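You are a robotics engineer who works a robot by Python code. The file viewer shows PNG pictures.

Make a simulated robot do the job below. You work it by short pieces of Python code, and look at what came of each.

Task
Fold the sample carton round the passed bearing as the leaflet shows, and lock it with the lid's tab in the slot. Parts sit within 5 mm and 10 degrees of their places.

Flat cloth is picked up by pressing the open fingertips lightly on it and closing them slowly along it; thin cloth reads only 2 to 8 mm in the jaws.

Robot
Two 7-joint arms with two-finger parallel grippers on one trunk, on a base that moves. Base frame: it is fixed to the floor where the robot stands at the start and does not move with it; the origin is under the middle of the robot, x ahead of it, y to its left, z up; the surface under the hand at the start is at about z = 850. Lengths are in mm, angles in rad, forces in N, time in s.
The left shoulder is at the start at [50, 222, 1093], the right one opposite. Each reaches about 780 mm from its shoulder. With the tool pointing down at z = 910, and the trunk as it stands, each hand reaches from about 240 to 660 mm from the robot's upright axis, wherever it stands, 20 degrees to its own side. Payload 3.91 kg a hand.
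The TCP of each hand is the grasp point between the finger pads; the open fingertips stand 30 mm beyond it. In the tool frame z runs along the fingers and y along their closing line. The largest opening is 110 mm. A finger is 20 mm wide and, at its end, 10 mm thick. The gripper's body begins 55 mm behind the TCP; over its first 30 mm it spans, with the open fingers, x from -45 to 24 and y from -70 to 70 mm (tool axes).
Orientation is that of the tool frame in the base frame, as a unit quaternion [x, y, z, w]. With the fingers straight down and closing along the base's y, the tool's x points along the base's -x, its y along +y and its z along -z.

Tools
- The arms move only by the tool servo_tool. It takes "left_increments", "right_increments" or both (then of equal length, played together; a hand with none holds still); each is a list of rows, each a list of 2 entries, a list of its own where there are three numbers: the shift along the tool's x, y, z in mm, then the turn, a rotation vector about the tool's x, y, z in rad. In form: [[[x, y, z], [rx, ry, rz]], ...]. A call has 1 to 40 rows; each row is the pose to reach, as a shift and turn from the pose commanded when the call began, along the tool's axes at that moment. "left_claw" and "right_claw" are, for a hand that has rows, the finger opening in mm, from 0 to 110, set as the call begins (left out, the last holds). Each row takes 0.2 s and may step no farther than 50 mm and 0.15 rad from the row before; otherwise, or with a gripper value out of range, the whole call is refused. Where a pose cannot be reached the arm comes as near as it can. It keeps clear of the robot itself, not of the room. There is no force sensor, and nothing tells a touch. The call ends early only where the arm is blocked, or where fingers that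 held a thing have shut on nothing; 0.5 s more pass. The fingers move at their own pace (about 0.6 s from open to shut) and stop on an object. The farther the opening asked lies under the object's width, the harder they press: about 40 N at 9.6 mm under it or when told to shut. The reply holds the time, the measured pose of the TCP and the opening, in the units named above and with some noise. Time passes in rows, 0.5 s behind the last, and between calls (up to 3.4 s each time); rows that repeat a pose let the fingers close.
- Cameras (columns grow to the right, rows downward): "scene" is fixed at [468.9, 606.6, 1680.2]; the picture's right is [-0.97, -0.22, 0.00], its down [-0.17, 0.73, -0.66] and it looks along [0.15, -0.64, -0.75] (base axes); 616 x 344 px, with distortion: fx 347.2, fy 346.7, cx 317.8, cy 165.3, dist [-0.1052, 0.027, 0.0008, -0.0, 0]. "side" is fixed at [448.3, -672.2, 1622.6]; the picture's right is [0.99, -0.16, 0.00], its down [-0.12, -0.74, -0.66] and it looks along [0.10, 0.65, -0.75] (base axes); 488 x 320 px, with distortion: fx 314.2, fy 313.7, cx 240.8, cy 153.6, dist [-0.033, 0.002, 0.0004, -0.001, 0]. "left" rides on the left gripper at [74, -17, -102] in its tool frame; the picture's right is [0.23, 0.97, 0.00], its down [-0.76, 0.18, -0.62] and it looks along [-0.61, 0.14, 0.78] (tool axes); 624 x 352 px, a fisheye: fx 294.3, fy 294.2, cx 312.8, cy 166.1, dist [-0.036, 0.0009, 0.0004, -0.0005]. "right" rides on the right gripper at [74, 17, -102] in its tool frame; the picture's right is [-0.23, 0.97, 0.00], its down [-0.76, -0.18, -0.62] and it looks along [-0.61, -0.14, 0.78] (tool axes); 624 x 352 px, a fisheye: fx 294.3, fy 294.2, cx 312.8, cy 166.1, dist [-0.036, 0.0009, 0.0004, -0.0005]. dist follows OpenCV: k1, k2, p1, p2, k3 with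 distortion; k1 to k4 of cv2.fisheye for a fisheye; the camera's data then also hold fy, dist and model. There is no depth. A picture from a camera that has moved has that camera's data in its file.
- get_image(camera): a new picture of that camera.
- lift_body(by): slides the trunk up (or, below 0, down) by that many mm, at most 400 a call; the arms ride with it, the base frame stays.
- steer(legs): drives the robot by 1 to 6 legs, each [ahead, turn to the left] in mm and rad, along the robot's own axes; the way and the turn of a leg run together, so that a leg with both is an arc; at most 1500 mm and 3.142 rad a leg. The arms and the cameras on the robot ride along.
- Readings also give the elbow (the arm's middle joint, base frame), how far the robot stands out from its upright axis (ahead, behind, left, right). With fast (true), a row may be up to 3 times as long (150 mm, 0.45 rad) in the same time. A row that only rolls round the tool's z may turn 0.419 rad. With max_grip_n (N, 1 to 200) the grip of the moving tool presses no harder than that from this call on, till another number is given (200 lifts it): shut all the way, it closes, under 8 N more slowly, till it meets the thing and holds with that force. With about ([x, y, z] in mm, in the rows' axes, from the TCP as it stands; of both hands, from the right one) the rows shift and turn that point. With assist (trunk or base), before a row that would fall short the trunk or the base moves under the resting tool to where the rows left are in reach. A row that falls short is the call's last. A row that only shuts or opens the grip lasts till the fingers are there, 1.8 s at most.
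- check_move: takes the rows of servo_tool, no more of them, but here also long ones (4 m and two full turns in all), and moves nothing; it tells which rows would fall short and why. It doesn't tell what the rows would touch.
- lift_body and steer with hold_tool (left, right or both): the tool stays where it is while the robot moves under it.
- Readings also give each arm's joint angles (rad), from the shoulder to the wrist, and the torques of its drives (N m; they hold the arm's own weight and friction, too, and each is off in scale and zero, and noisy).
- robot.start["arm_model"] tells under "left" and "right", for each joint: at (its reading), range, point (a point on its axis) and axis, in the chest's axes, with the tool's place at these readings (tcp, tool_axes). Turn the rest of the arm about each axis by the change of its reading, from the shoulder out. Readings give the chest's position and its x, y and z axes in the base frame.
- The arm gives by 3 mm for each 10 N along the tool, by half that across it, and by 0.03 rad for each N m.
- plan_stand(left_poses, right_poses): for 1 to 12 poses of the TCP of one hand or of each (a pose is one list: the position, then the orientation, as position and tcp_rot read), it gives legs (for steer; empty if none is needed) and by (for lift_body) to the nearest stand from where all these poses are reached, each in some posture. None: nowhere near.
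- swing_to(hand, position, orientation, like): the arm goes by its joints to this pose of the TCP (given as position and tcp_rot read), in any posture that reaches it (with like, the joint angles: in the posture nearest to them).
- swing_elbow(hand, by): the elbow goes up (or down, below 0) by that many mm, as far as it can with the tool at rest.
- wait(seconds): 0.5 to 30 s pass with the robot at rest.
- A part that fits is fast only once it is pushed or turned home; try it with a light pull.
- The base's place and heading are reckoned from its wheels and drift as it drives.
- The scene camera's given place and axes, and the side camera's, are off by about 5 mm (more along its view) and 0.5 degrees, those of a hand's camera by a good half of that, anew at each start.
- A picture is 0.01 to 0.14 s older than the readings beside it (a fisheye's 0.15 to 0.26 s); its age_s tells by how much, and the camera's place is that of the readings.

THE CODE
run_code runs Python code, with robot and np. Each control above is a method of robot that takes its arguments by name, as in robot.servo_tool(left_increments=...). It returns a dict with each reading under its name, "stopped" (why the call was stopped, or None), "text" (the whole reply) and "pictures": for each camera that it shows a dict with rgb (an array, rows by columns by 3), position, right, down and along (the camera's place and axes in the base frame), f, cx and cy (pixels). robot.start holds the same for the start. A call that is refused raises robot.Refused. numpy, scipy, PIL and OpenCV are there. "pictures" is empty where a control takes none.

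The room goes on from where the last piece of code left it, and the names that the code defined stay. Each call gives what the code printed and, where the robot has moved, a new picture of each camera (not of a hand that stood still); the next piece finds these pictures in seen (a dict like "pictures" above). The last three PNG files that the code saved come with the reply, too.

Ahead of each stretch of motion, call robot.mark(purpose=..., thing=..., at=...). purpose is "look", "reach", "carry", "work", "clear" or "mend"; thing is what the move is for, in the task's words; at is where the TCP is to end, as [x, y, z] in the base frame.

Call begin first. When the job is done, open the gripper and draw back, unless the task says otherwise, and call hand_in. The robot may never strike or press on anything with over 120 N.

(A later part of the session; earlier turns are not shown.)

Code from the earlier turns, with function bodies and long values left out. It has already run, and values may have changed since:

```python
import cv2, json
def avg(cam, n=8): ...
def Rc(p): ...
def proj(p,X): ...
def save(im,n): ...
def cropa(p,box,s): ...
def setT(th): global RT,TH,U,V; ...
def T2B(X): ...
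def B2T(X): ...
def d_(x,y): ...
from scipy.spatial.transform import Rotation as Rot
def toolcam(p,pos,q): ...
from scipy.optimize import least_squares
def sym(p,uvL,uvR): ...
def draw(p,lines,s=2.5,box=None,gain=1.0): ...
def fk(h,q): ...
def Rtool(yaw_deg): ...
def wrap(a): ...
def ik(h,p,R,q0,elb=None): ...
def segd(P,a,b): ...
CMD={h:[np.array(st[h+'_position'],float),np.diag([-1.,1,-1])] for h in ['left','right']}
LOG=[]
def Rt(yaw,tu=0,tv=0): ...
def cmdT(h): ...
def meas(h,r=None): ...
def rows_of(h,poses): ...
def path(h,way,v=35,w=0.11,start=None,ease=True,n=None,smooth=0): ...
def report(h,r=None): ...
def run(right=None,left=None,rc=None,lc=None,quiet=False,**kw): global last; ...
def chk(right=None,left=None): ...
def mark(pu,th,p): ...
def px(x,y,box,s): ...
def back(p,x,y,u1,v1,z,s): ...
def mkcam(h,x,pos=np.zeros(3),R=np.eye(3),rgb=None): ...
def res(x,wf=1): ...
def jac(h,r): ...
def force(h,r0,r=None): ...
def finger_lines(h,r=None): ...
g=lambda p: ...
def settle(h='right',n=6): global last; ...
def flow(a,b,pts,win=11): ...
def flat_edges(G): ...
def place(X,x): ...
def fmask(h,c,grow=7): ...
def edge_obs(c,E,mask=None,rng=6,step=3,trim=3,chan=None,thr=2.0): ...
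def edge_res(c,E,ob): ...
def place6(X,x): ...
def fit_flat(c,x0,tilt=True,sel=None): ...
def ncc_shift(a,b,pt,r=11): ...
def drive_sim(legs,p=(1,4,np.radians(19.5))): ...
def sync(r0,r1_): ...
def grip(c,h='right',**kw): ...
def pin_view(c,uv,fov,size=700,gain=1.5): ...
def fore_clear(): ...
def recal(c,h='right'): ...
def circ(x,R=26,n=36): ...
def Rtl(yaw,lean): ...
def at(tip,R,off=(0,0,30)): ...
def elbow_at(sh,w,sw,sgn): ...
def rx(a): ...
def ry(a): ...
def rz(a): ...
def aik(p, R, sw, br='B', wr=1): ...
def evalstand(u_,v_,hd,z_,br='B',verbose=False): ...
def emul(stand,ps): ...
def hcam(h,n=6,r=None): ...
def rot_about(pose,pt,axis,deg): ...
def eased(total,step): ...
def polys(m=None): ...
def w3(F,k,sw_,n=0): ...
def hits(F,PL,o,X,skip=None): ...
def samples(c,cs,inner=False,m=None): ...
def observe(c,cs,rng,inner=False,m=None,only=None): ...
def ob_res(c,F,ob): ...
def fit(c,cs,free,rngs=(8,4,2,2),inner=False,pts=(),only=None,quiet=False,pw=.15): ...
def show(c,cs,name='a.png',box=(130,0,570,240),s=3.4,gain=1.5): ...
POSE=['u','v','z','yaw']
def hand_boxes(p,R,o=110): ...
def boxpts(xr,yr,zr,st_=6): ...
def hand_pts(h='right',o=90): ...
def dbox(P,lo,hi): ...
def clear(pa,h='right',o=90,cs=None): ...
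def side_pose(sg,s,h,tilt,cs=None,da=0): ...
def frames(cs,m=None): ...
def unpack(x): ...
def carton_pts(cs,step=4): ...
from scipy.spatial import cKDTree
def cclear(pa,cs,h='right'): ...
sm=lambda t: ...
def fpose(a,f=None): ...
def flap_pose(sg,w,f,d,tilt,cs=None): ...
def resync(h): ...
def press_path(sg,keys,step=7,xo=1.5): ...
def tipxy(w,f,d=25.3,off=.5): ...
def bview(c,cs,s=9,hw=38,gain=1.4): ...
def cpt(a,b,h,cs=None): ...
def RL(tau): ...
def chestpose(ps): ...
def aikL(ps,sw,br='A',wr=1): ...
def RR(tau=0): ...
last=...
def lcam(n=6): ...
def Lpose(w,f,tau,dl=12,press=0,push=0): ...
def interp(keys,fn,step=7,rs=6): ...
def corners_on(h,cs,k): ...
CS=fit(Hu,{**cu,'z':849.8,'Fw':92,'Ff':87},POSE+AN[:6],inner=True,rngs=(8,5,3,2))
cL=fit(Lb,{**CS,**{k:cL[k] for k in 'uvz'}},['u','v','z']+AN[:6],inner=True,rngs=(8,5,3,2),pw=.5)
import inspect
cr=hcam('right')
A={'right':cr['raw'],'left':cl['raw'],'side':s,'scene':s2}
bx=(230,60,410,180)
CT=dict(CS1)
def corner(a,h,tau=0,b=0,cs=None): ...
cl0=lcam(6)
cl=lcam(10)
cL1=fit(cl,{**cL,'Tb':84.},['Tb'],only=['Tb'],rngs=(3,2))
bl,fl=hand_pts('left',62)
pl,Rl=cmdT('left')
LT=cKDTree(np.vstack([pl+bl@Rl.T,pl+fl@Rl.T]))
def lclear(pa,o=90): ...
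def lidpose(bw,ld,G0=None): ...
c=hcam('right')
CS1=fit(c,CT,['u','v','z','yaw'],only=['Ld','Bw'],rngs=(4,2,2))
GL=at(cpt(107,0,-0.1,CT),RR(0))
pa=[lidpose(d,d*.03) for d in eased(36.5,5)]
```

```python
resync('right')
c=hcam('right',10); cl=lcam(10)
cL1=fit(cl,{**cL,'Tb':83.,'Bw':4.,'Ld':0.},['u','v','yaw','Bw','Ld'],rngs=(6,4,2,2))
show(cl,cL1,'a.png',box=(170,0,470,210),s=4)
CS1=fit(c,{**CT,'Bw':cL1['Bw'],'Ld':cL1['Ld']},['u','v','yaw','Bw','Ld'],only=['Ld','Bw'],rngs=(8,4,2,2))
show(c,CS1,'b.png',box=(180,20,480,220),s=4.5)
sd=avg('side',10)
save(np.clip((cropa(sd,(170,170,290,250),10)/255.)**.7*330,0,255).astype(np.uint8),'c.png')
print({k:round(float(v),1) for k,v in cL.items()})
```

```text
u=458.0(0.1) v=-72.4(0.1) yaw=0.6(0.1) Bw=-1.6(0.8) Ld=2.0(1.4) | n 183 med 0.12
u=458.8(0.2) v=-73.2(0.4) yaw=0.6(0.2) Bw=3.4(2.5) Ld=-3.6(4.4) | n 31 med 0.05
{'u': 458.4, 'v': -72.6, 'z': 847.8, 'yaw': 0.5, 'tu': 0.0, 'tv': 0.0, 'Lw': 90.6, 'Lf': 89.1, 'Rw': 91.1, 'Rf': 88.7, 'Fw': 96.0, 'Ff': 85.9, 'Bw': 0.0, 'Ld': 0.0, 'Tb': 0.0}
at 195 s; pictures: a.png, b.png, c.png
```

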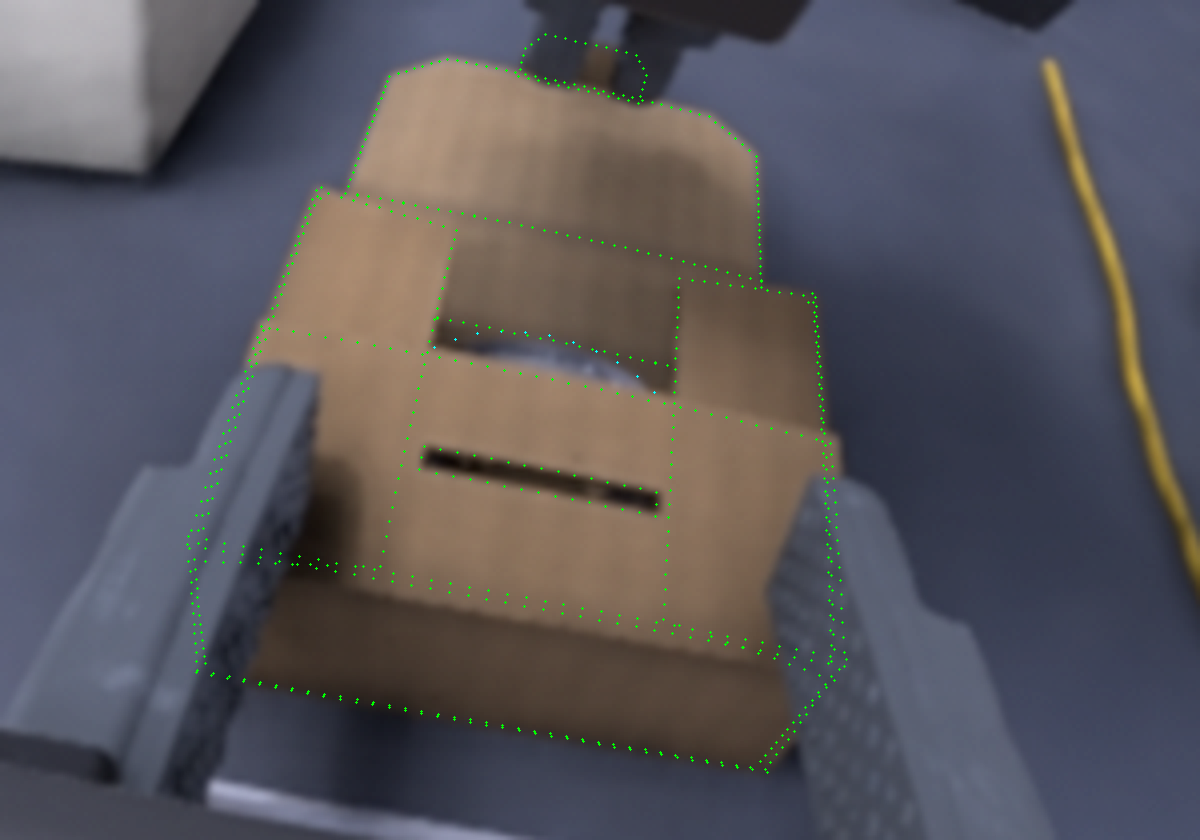

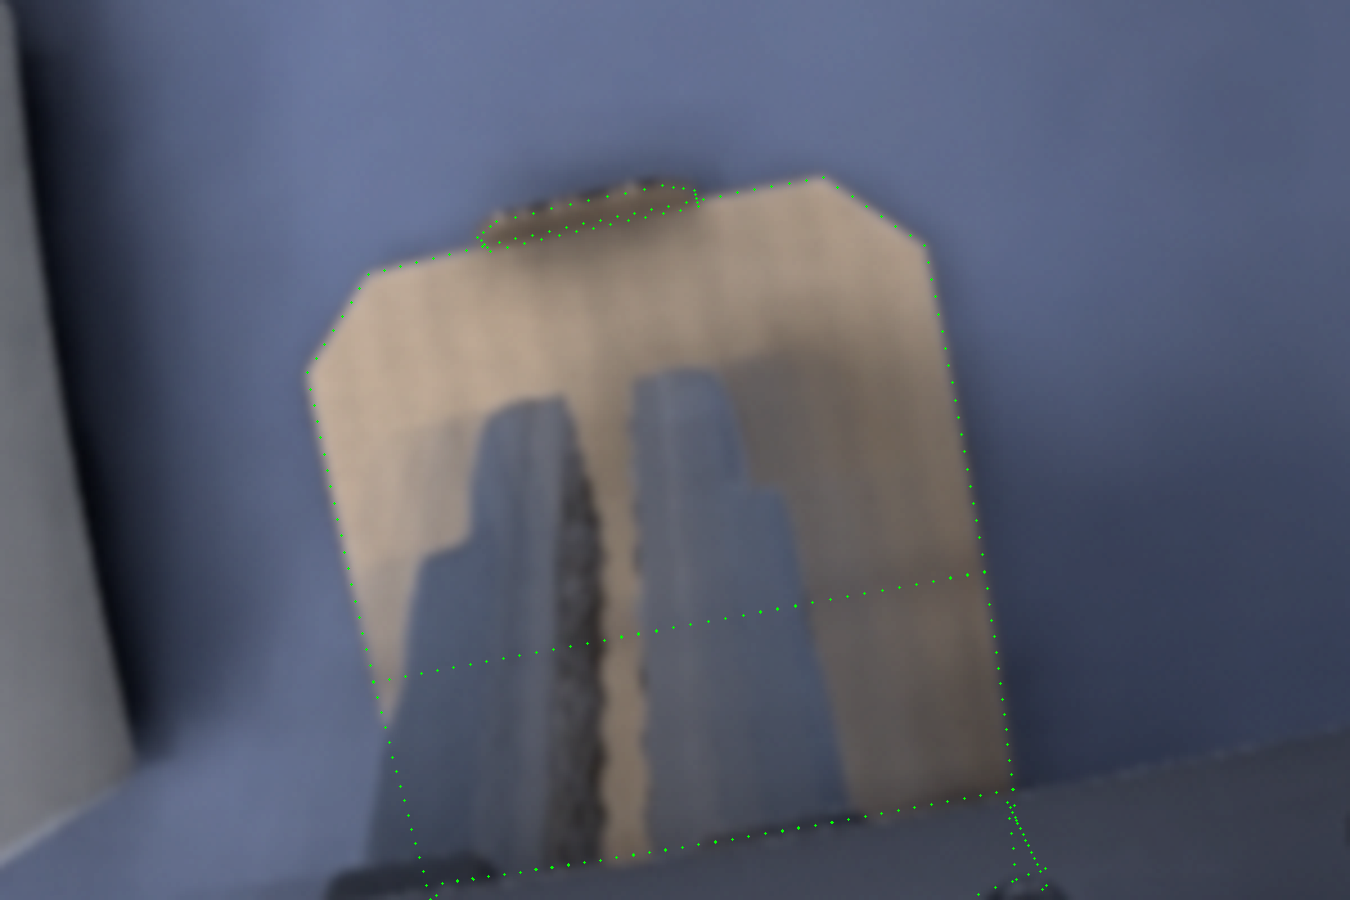

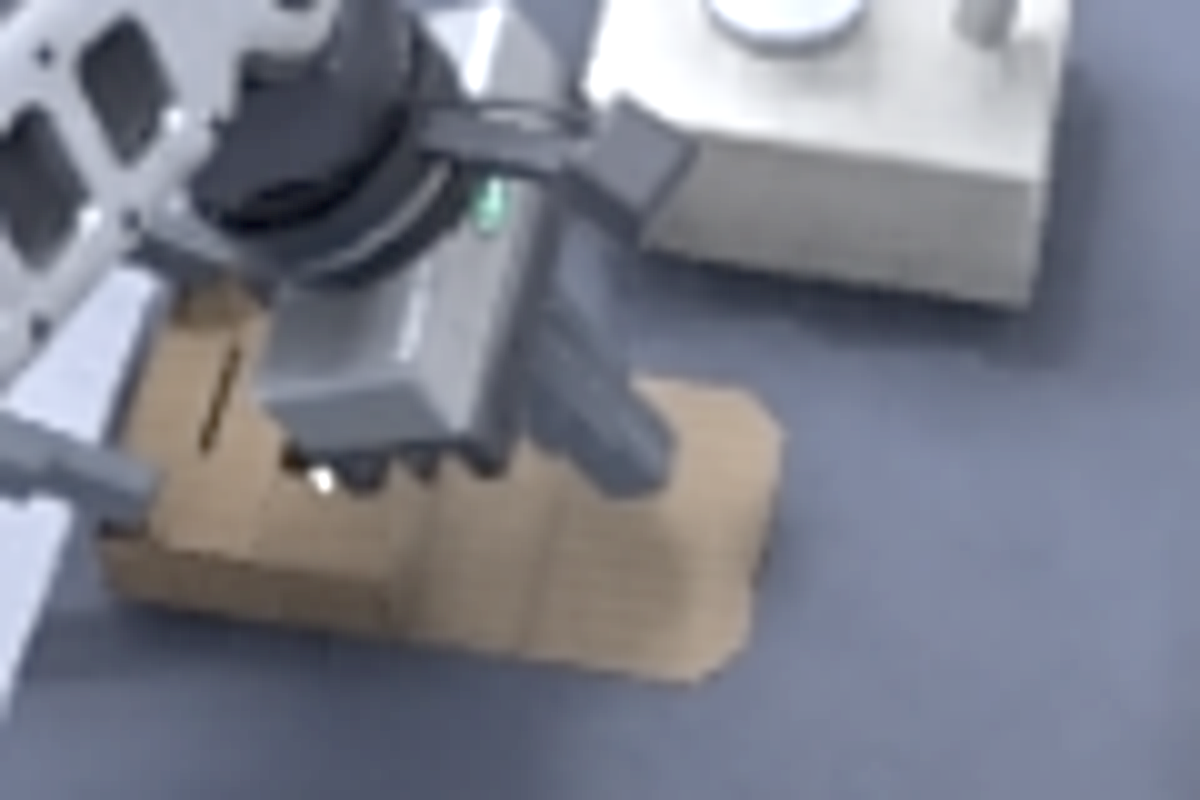

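```python
cl=lcam(16)
c_old=dict(cl); c_old['rgb']=A['left']['rgb']
bb=(268,70,352,135)
def g(im): return np.clip((im/255.)**.7*330,0,255).astype(np.uint8)
save(np.hstack([g(cropa(c_old,bb,9)),g(cropa(cl,bb,9))]),'a.png')
sd=avg('side',16); so=dict(sd); so['rgb']=A['side']['rgb']
sc=avg('scene',16)
save(g(cropa(sc,(350,120,420,170),16)),'b.png')
print(LOG[-1][0]['t'])
```

```text
190.5
at 195 s; pictures: a.png, b.png
```

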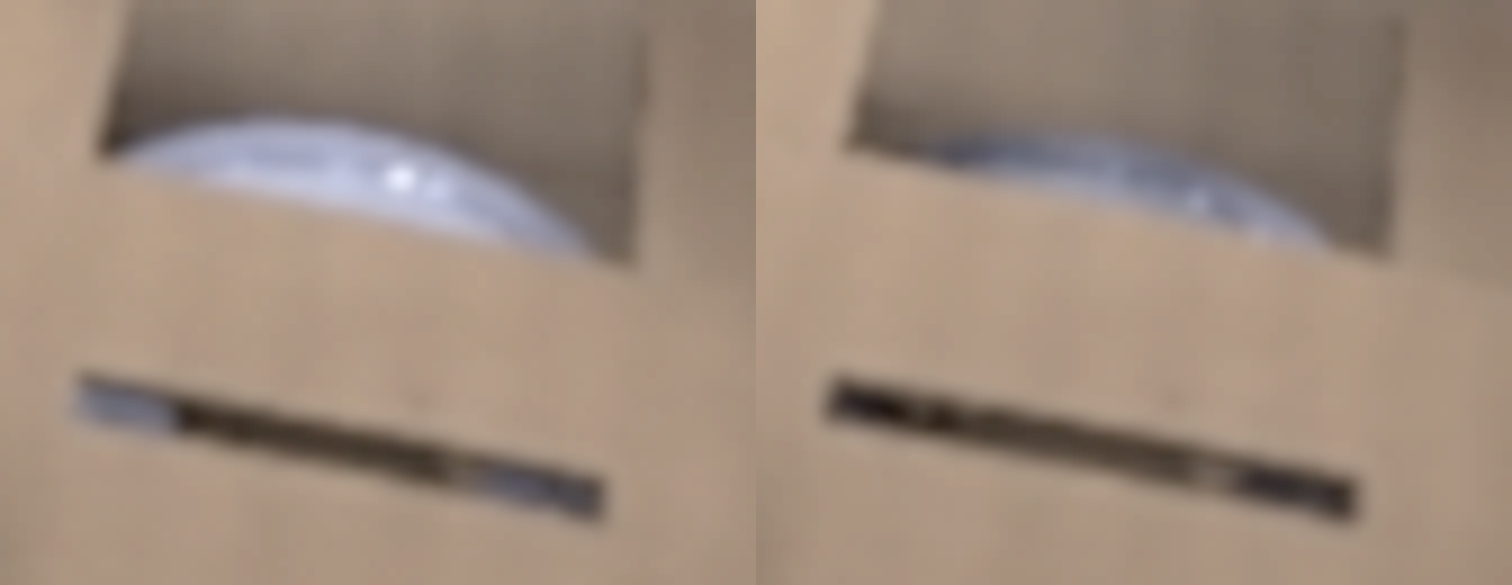

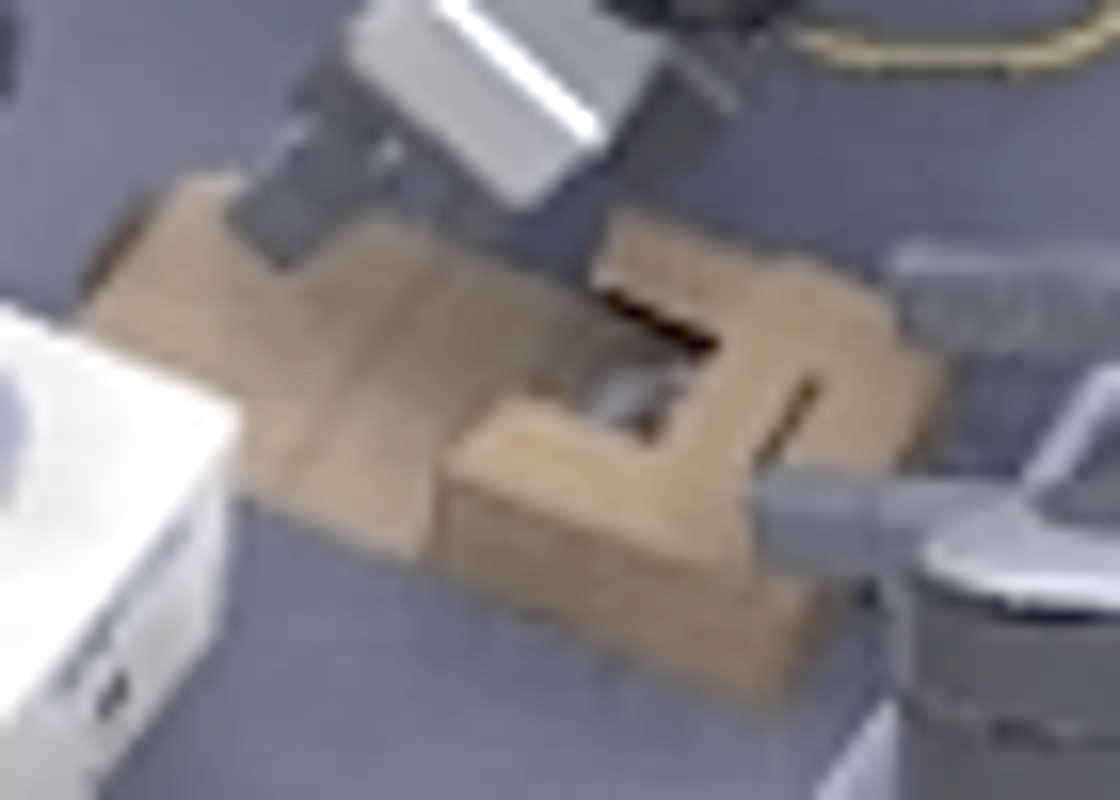

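```python
from scipy.ndimage import map_coordinates, gaussian_filter
def rimfit(c,cs,angs,R=25.6,h=15.3,x0=(0,0),verbose=True):
    im=c['rgb'].astype(float); f=(im[...,2]-im[...,0])/(im.sum(2)+20)
    x=np.array(x0,float); F=frames(cs)
    for it in range(4):
        rs=[]
        for a in np.radians(angs):
            r=np.linspace(R-3.5,R+3.5,71); P=w3(F,'base',x+np.c_[r*np.cos(a),r*np.sin(a)],np.full(71,h))
            uv=proj(c,T2B(P)); v=map_coordinates(f,[uv[:,1],uv[:,0]],order=3); d=-np.gradient(v); rs.append(r[np.argmax(d)]-R)
        Am=np.c_[np.cos(np.radians(angs)),np.sin(np.radians(angs))]
        s_=least_squares(lambda d:Am@d-rs,[0,0],loss='cauchy',f_scale=.3); x+=s_.x
    if verbose: print('bearing a,b',x.round(2),'res',np.median(abs(s_.fun)).round(2))
    return x
cLn={**cL,'u':458.2,'v':-72.5}
xo=rimfit(c_old,cLn,np.arange(-30,31,3)); xn=rimfit(cl,cLn,np.arange(-27,28,3),x0=(-2.5,-1))
cso=fit(cr,CS,POSE)
xr=rimfit(cr,cso,np.arange(-50,51,4),R=25.5,h=15.2)
bb2=(275,80,375,160); im=g(cropa(cr,bb2,11)); F=frames(cso); aa=np.linspace(0,2*np.pi,60)
for R_,h_,col in ((26,15.7,(0,255,255)),(26,.8,(255,255,0)),(12.5,15.7,(255,0,0))):
    for uv in (proj(cr,T2B(w3(F,'base',R_*np.c_[np.cos(aa),np.sin(aa)],np.full(60,h_))))-bb2[:2]+.5)*11-.5: cv2.circle(im,(int(uv[0]),int(uv[1])),2,col,-1)
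save(im,'a.png')
```

```text
bearing a,b [ 1.07 -0.93] res 0.11
bearing a,b [-0.82 -1.87] res 0.19
u=457.9(0.3) v=-73.6(0.1) z=849.5(0.3) yaw=0.5(0.1) | n 141 med 0.15
bearing a,b [ 3.01 -0.69] res 0.13
at 195 s; pictures: a.png
```

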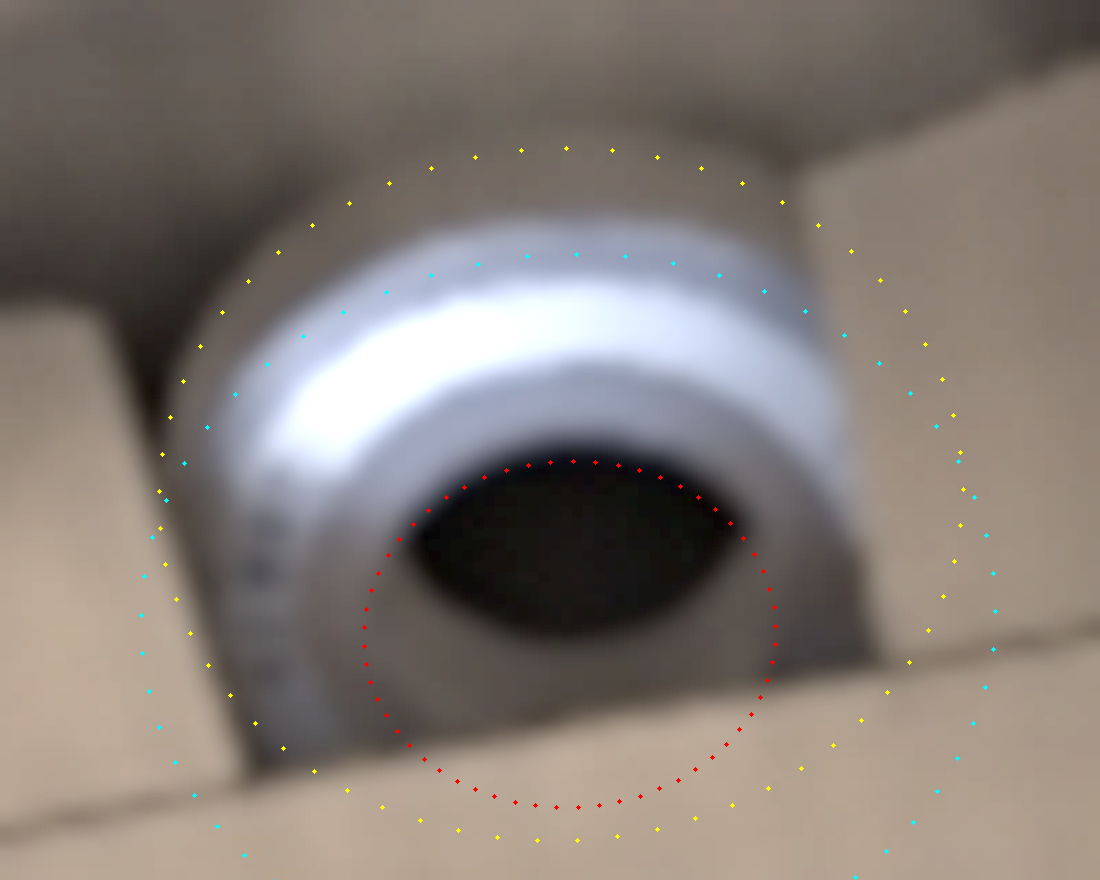

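```python
def rimfit2(c,cs,angs,R=25.6,h=15.3,x0=(0,0)): return rimfit(c,cs,angs,R,h,x0)
rimfit(cl0,cLn,np.arange(-27,28,3),x0=(-.5,-1))
save(np.hstack([g(cropa(x,bb,6)) for x in (c_old,cl0,cl)]),'a.png')
for r_,_ in LOG[-22:]:
    print(r_['t'],list(r_['pictures'].keys()) if 'pictures' in r_ else None)
```

```text
bearing a,b [-1.7  -0.64] res 0.24
139.7 []
140.3 []
143.9 []
151.3 []
154.2 []
155.2 []
159.1 []
161.3 []
162.6 []
164.1 []
166.5 []
167.9 []
169.9 []
172.2 []
175.3 []
180.5 []
182.3 []
183.6 []
185.0 []
187.1 []
188.3 []
190.5 []
at 195 s; pictures: a.png
```

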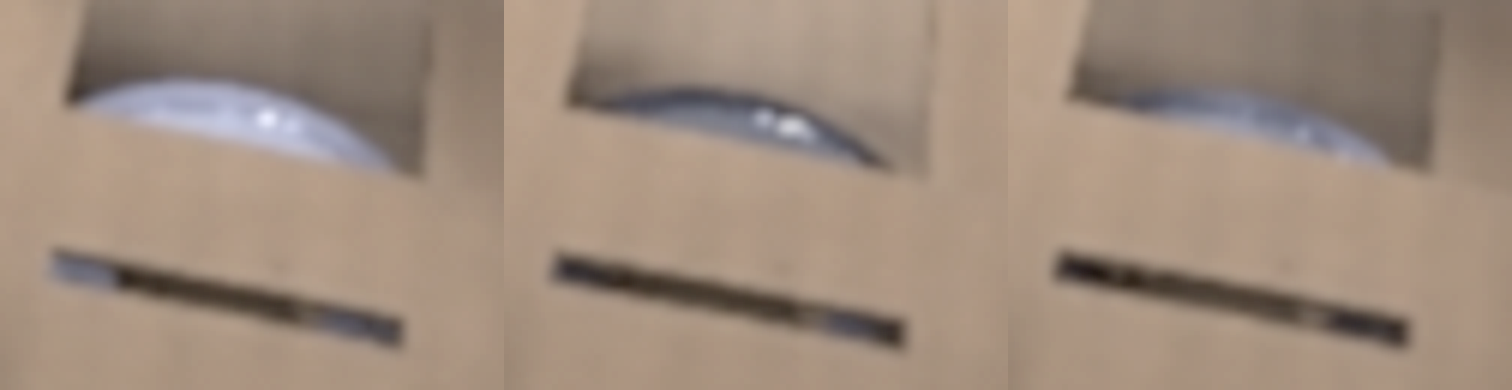

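```python
GB=at(cpt(137.7,0,0.9,CT),RR(15),(10,0,30))
pa=path('right',[at(cpt(116,0,25,CT),RR(-8)),at(cpt(127.5,0,17,CT),RR(10)),(GB[0]+[0.6,0,5],GB[1]),GB],v=13,w=0.12,smooth=1)
clear(pa,o=38); print(len(pa))
def tabpose(bw,ld,tb=83.):
    o0,B0=frames({**CT,'Bw':0,'Ld':0,'Tb':83.})['Tb']; o1,B1=frames({**CT,'Bw':bw,'Ld':ld,'Tb':tb})['Tb']; Mx=B1@B0.T
    return (o1+Mx@(GB[0]-o0),Mx@GB[1])
KEY=[(0,3,83),(1,8,83),(3,13,83),(7,16.5,82.5),(13,18,82),(20,18,81.5),(27,17.5,81),(33,17,80.5),(37,16.5,80),(38.5,16,80)]
lift=[tabpose(*k) for k in KEY]
lclear(lift,30)
if chk(right=pa+lift):
    mark('mend',"the lid's tab",GB[0])
    run(right=pa,rc=39)
    c=hcam('right')
    CS1=fit(c,CT,['u','v'],only=['Ld','Tb'],rngs=(3,2))
    show(c,CS1,'a.png',box=bx,s=7)
```

```text
body {'table': 77, 'white': 36, 'gauge': 66, 'green': 126, 'spindle': 157, 'TB': 52} fingers {'table': -0.8}
9
to left hand 52.5
check: every row is in reach
right t 196.8 pos [593.72 -72.68 882.3 ] err [-0.48 -0.35  0.43] rot err deg [0.22 0.09 0.19] open 38.7 stopped None
   q [1.306, 0.103, -1.682, 0.496, -1.433, 1.494, 0.532] tau [16.34, 0.31, 2.75, -0.68, 0.09, 0.12, 0.03] elbow [ 400.92 -205.88 1150.2 ] chest [19.2, -38.2, 1231.1]
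u=460.8(0.1) v=-72.7(0.2) | n 29 med 0.12
at 197 s; pictures: scene, right, side, a.png
```

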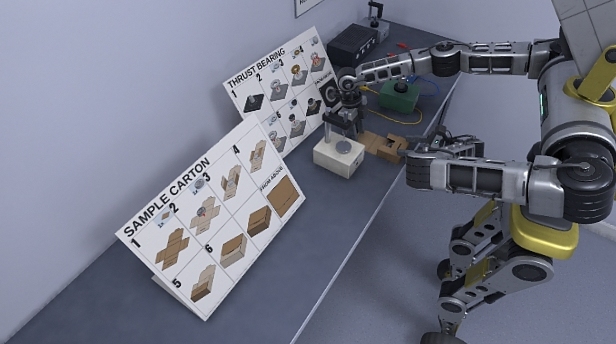

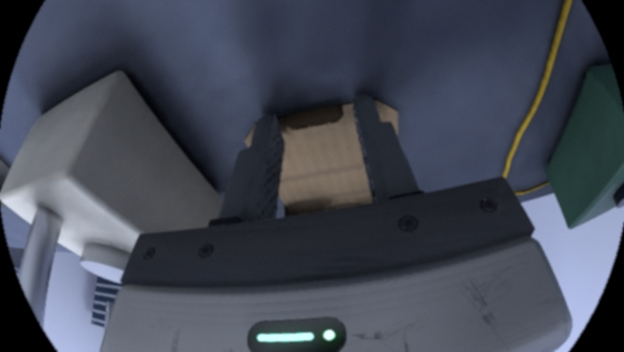

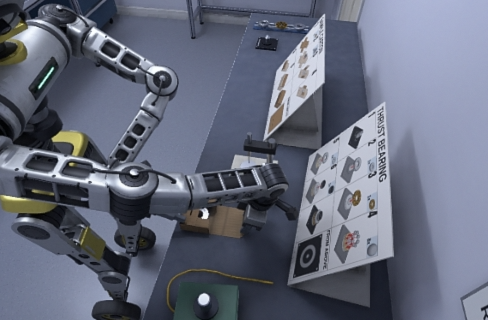

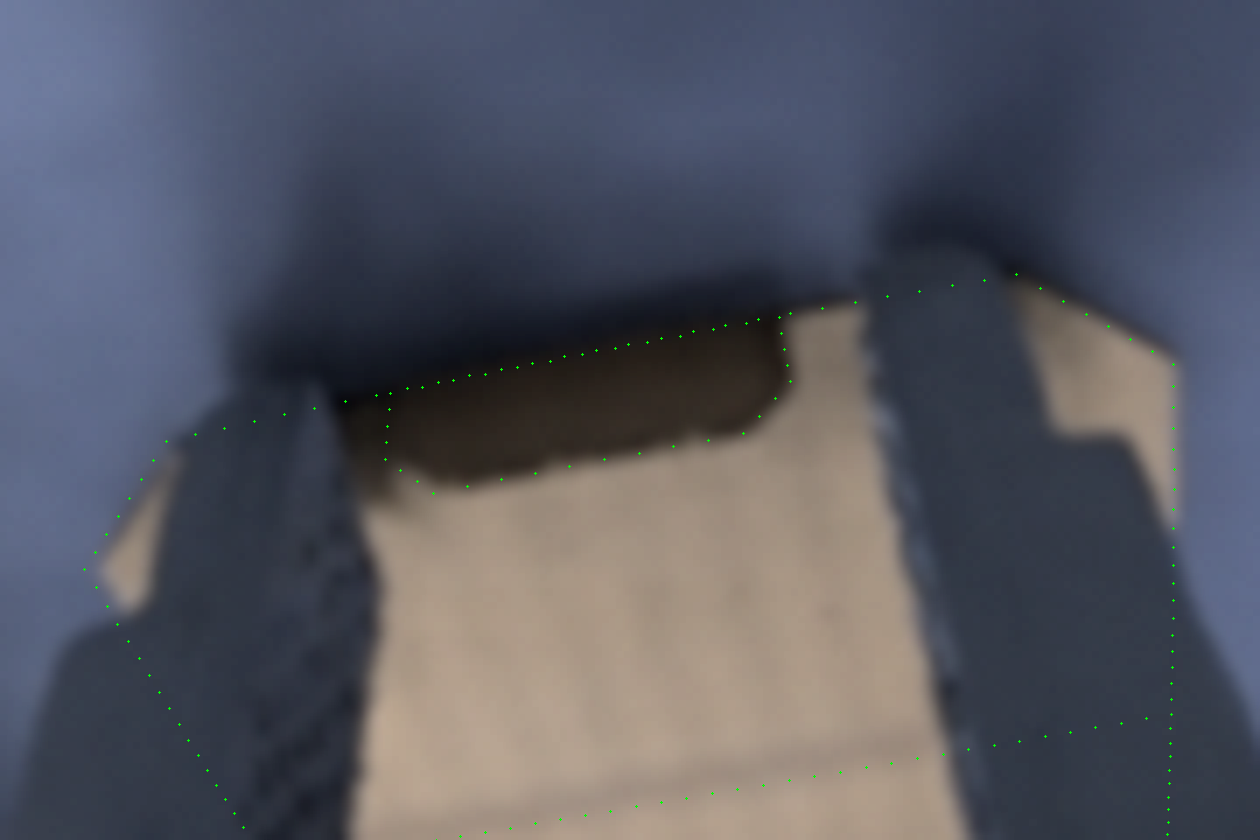

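```python
GB=(GB[0]+[0,.2,0],GB[1])
KEY=[(0,3,83),(0,8,83),(0.3,14,83),(1.5,19,83),(4,23,82.5),(8.5,25,82),(14,26,81.5),(20,26,81),(25.5,26,80.5),(29.3,26,80),(31,26,80)]
lift=[tabpose(*k) for k in KEY]
lclear(lift,30)
mark('work',"the back wall and lid",lift[-1][0])
run(right=[GB],rc=0,max_grip_n=12)
assert 27.5<last['right_opening']<31
run(right=lift)
cl=lcam()
cL1=fit(cl,{**cLn,'Tb':80.,'Bw':31.,'Ld':26.},['u','v','yaw','Bw','Ld'],rngs=(4,2,2))
show(cl,cL1,'a.png',box=(170,0,470,210),s=4)
sd=avg('side',10)
save(g(cropa(sd,(170,170,290,250),10)),'c.png')
```

```text
to left hand 42.6
right t 197.8 pos [594.86 -71.43 882.9 ] err [0.66 0.71 1.03] rot err deg [ 0.2  -0.01 -0.17] open 29.1 stopped None
   q [1.304, 0.098, -1.682, 0.483, -1.431, 1.494, 0.531] tau [16.36, -0.11, 2.85, -1.06, 0.06, 0.22, -0.08] elbow [ 402.34 -202.41 1149.1 ] chest [19.2, -38.1, 1231.1]
right t 200.5 pos [535.21 -72.82 938.3 ] err [ 0.92 -0.18  0.88] rot err deg [ 0.08 -0.06 -0.11] open 29.2 stopped None
   q [1.47, 0.564, -1.957, 1.906, -2.531, 1.265, 1.813] tau [11.45, -0.07, 5.36, 0.7, -0.03, 0.03, 0.07] elbow [ 392.38 -338.43 1198.1 ] chest [19.3, -38.1, 1230.9]
u=455.6(0.1) v=-72.5(0.1) yaw=0.6(0.1) Bw=29.7(1.2) Ld=23.6(2.6) | n 153 med 0.15
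at 200 s; pictures: scene, right, side, a.png, c.png
```

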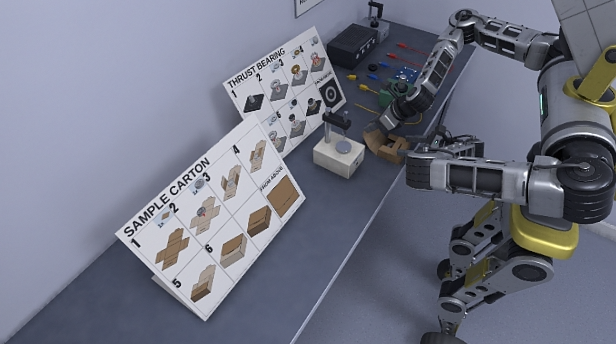

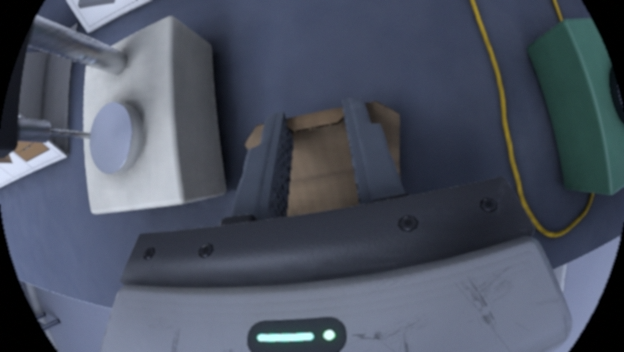

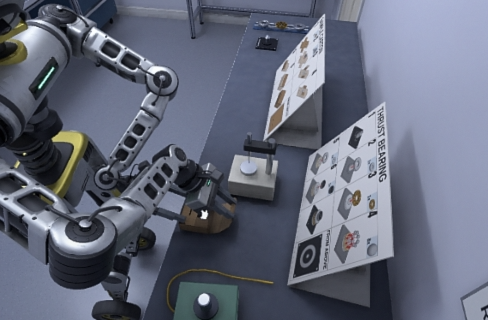

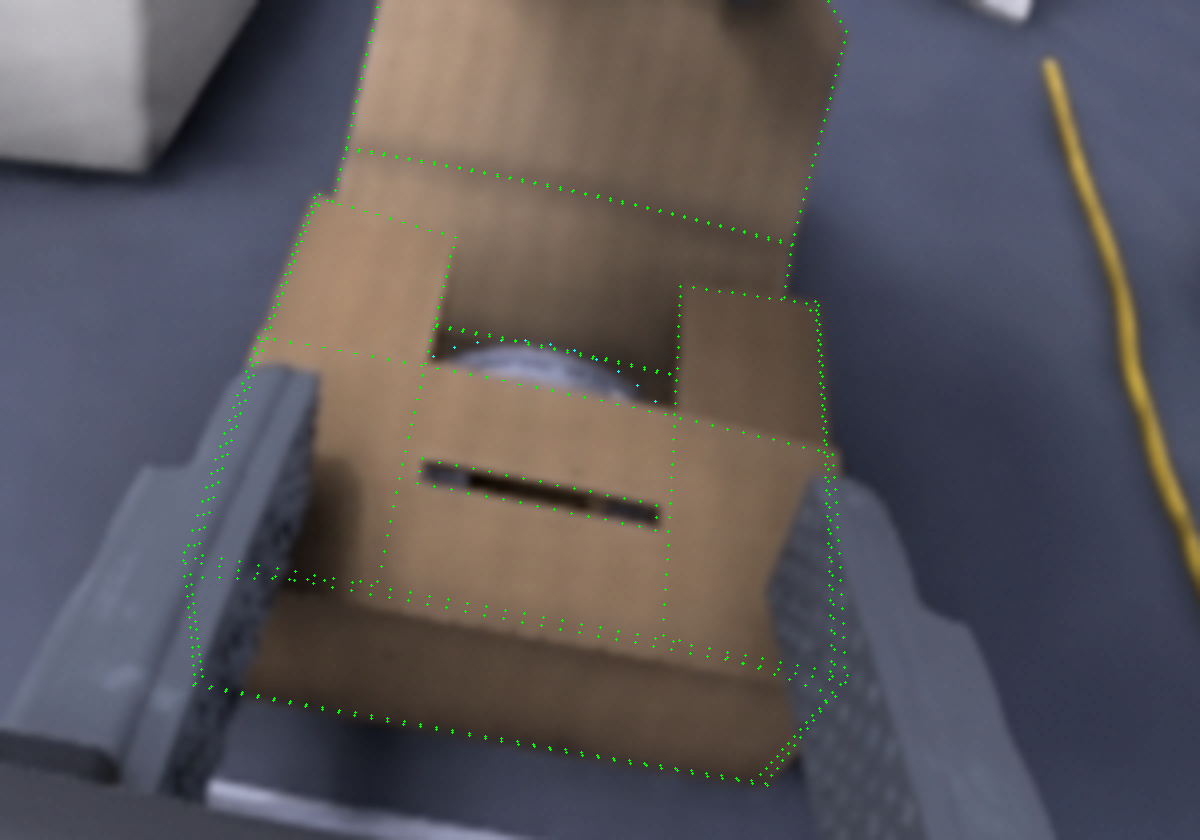

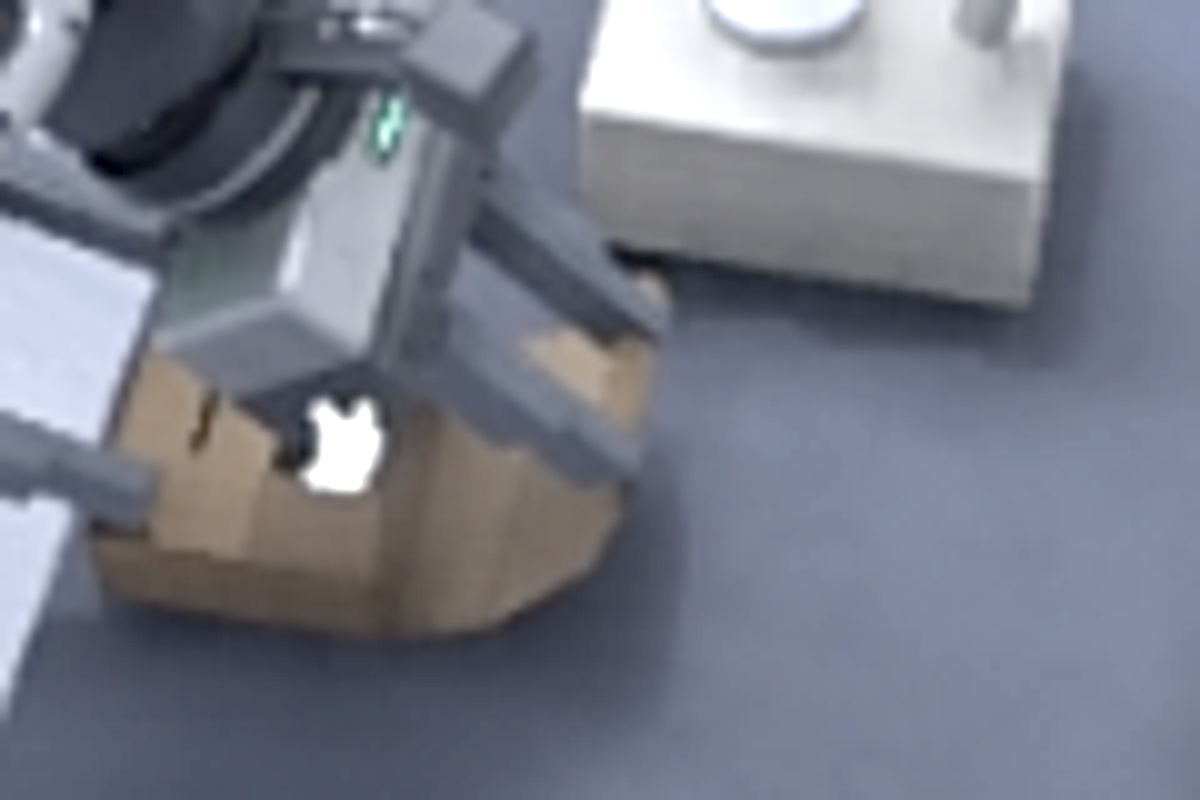

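```python
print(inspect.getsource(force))
for r_,cm in LOG[-22:]:
    p_,R_=meas('left',r_); Rc=RT.T@cm['left'][1]
    print(r_['t'],(p_-B2T(cm['left'][0])).round(1),np.degrees(Rot.from_matrix(R_@Rc.T).as_rotvec()).round(2),r_['left_joint torques'],r_['chest position'],r_['chest axes'][2][:2])
cl=lcam(12)
cL1=fit(cl,cL1,['u','v','z','yaw','Fw','Ff','Bw','Ld'],rngs=(3,2,2))
rimfit(cl,cL1,np.arange(-27,28,3))
save(g(cropa(cl,(170,0,470,210),4)),'a.png')
```

```text
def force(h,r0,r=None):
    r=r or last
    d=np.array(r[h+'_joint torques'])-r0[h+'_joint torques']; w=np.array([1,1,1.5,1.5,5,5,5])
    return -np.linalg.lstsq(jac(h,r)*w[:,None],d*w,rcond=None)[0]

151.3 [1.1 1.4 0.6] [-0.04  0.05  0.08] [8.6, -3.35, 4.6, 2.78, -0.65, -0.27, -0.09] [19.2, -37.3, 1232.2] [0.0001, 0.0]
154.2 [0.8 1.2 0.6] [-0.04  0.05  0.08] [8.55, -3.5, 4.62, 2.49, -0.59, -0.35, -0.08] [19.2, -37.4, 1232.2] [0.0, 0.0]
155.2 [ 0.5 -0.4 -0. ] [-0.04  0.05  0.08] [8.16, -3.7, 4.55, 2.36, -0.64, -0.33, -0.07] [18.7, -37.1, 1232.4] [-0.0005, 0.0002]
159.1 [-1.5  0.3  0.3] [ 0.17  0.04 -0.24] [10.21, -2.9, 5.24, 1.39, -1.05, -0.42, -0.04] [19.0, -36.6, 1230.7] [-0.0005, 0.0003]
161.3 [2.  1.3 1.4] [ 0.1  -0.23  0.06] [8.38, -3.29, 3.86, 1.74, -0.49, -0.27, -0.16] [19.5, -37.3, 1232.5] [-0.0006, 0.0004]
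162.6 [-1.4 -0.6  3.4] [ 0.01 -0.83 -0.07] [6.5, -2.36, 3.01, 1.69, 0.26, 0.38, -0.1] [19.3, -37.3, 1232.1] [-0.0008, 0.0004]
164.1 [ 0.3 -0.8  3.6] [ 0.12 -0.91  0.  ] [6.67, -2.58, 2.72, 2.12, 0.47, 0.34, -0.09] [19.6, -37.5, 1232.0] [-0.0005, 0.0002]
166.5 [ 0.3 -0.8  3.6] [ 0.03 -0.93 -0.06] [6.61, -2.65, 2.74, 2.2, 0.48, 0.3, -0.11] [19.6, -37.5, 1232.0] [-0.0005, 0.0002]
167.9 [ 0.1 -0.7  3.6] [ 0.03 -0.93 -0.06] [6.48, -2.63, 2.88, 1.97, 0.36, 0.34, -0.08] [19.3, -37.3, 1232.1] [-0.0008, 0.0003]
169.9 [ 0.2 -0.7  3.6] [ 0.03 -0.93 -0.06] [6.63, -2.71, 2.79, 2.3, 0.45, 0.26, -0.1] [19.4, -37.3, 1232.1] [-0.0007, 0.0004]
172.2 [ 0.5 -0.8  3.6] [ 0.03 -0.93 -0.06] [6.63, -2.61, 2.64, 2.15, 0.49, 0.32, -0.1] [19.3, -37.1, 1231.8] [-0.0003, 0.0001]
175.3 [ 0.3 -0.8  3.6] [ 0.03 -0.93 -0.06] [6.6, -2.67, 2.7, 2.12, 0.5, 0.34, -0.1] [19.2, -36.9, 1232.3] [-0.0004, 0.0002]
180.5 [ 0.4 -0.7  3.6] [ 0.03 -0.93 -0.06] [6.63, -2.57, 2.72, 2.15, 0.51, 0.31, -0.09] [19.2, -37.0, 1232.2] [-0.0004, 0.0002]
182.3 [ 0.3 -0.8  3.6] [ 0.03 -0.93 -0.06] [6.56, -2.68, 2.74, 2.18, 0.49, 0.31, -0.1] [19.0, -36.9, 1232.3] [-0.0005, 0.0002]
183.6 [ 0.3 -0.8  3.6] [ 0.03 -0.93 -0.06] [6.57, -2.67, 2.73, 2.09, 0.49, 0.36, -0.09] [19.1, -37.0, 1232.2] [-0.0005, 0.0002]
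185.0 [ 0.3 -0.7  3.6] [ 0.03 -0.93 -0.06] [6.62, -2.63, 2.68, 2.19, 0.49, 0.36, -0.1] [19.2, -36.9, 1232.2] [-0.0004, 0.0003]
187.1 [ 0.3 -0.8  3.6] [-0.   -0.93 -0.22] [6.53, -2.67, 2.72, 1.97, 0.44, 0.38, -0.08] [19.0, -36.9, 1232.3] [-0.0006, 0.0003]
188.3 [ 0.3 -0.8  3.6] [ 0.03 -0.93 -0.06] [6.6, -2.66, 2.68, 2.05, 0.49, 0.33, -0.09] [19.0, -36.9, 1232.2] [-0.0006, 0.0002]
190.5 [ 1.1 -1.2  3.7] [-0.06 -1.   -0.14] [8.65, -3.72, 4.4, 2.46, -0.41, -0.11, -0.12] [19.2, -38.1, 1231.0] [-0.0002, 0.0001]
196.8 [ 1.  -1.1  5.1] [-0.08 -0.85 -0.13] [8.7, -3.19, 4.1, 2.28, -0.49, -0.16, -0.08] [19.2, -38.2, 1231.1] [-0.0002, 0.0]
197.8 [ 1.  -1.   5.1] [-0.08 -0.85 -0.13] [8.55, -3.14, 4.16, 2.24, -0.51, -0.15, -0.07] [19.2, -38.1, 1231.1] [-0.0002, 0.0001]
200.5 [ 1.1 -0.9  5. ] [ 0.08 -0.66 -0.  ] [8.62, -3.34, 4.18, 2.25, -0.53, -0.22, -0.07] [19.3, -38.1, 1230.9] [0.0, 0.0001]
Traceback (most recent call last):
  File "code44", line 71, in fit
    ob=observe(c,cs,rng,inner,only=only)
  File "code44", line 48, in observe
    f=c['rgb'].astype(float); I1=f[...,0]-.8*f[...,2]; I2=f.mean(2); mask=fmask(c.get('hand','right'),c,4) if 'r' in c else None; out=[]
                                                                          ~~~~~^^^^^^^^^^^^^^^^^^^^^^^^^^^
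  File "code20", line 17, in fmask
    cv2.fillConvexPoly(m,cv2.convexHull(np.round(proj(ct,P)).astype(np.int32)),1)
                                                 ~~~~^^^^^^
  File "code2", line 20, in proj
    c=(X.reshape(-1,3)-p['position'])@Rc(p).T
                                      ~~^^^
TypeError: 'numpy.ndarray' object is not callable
at 200 s; pictures: none, as the robot has not moved
```

```python
def Rc(p): return np.array([p['right'],p['down'],p['along']],float)
LOLD=cmdT('left')
r190=[r_ for r_,cm in LOG if r_['t']==190.5][0]
CMD['left']=[np.array(r190['left_position'],float),Rot.from_quat(r190['left_tcp_rot']).as_matrix()]
cl=lcam(12)
cL1=fit(cl,{**cL1,'u':cL1['u']+1,'v':cL1['v']-1.2,'z':cL1['z']+3},['u','v','z','yaw','Fw','Ff','Bw','Ld'],rngs=(4,3,2,2))
rimfit(cl,cL1,np.arange(-27,28,3))
show(cl,cL1,'a.png',box=(170,0,470,210),s=4)
corners_on('left',cL1,'Ff')
c=hcam('right')
CS1=fit(c,{**CT,'u':456.,'Bw':30.,'Ld':24.,'Tb':83.},['v','Bw','Ld','Tb'],only=['Ld','Tb'],rngs=(4,3,2))
show(c,CS1,'b.png',box=(230,80,410,220),s=6.5)
```

```text
u=456.7(0.1) v=-73.8(0.1) z=852.5(0.2) yaw=0.6(0.1) Fw=94.9(10.5) Ff=85.9(16.7) Bw=28.7(1.2) Ld=24.9(2.5) | n 152 med 0.12
bearing a,b [-0.06 -0.47] res 0.11
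left corners in Ff [array([ 18.9,   0.8, -19.5]), array([11.4,  0.8, -1. ])]
v=-73.4(0.2) Bw=36.9(2.4) Ld=14.5(3.4) Tb=83.4(16.6) | n 40 med 0.12
at 200 s; pictures: a.png, b.png
```

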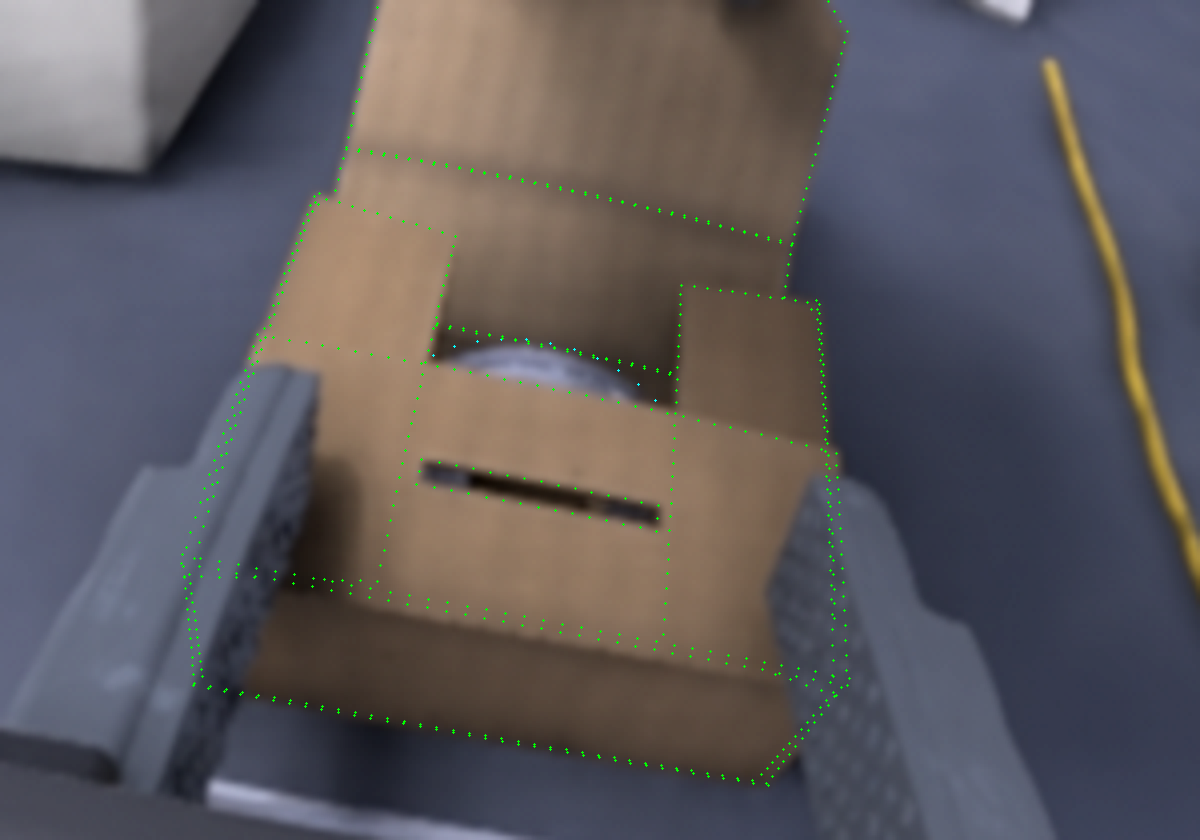

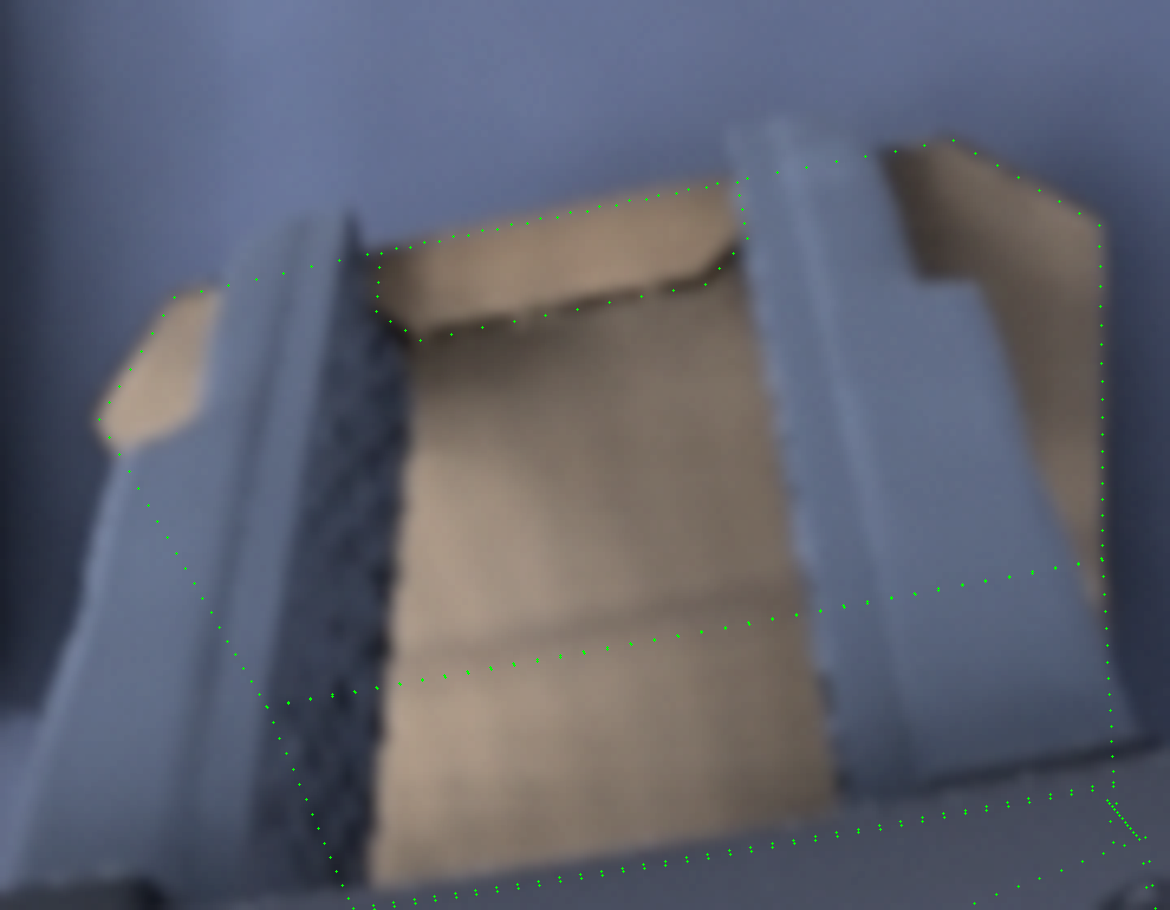

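```python
CT.update(u=456.1,v=-73.4,yaw=0.6)
pl_,Rl_=cmdT('left'); la=[(pl_+[0,0,-d],Rl_) for d in (1.5,3,4.1,4.6)]
p_,R_=cmdT('right'); print((p_+R_@[-10,0,30]-cpt(0,0,0,CT)).round(1))
pa=[cmdT('right')]+path('right',[corner(109,51,-26),corner(127,34,-8),corner(135,22,2),corner(135,11,5)],v=15,w=0.125,smooth=1)
clear(pa,o=39); print(len(pa))
if chk(right=pa,left=la):
    mark('reach',"the lid",pa[-1][0])
    run(right=pa,left=la,rc=39); print(last['chest axes'])
    c=settle(); cl=lcam(10)
    cL1=fit(cl,{**cL1,'z':849.,'Bw':8.,'Ld':5.5,'Tb':83.},['u','v','z','yaw','Bw','Ld'],rngs=(6,4,2,2))
    rimfit(cl,cL1,np.arange(-27,28,3))
    show(cl,cL1,'a.png',box=(170,0,470,210),s=4)
    CS1=fit(c,{**CT,'Bw':8.,'Ld':5.5},['v','Bw','Ld'],only=['Ld'],rngs=(6,3,2))
    show(c,CS1,'b.png',box=(230,80,410,220),s=6.5)
    for cs_ in (cL1,CS1): print('E',(w3(frames(cs_),'Ld',(58.2,0))-cpt(0,0,0,cs_)).round(1))
```

```text
[89.3  1.  58.4]
body {'table': 90, 'white': 41, 'gauge': 65, 'green': 128, 'spindle': 158, 'TB': 72} fingers {'table': 7.6}
9
check: every row is in reach
right t 203.3 pos [604.76 -72.7  890.9 ] err [ 1.09 -0.7   1.49] rot err deg [ 0.14 -0.06 -0.02] open 39.1 stopped None
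   q [1.36, 0.239, -1.761, 0.806, -1.491, 1.318, 0.724] tau [15.99, -0.26, 4.33, -0.92, 0.12, 0.02, -0.02] elbow [ 411.44 -244.59 1167.6 ] chest [19.0, -37.1, 1231.1]
left t 203.3 pos [407.77 -74.24 903.8 ] err [1.03 0.68 4.  ] rot err deg [-0.02 -0.78  0.05] open 61.9 stopped None
   q [1.122, -0.168, -2.155, 1.682, -0.031, -1.733, -1.058] tau [5.27, -2.22, 1.81, 2.03, 1.1, 0.7, -0.04] elbow [ 308.66  171.79 1096.6 ] chest [19.0, -37.1, 1231.1]
[[0.9841, -0.1774, 0.0007], [0.1774, 0.9841, -0.0002], [-0.0006, 0.0003, 1.0]]
u=455.9(0.1) v=-73.1(0.1) z=848.5(0.1) yaw=0.5(0.1) Bw=7.0(0.9) Ld=6.1(1.6) | n 175 med 0.1
bearing a,b [-1.83 -1.53] res 0.21
v=-73.4(3.3) Bw=8.5(9.2) Ld=5.8(13.9) | n 14 med 0.14
E [129.5   1.1  17.1]
E [129.    1.4  19.3]
at 204 s; pictures: scene, right, side, a.png, b.png
```

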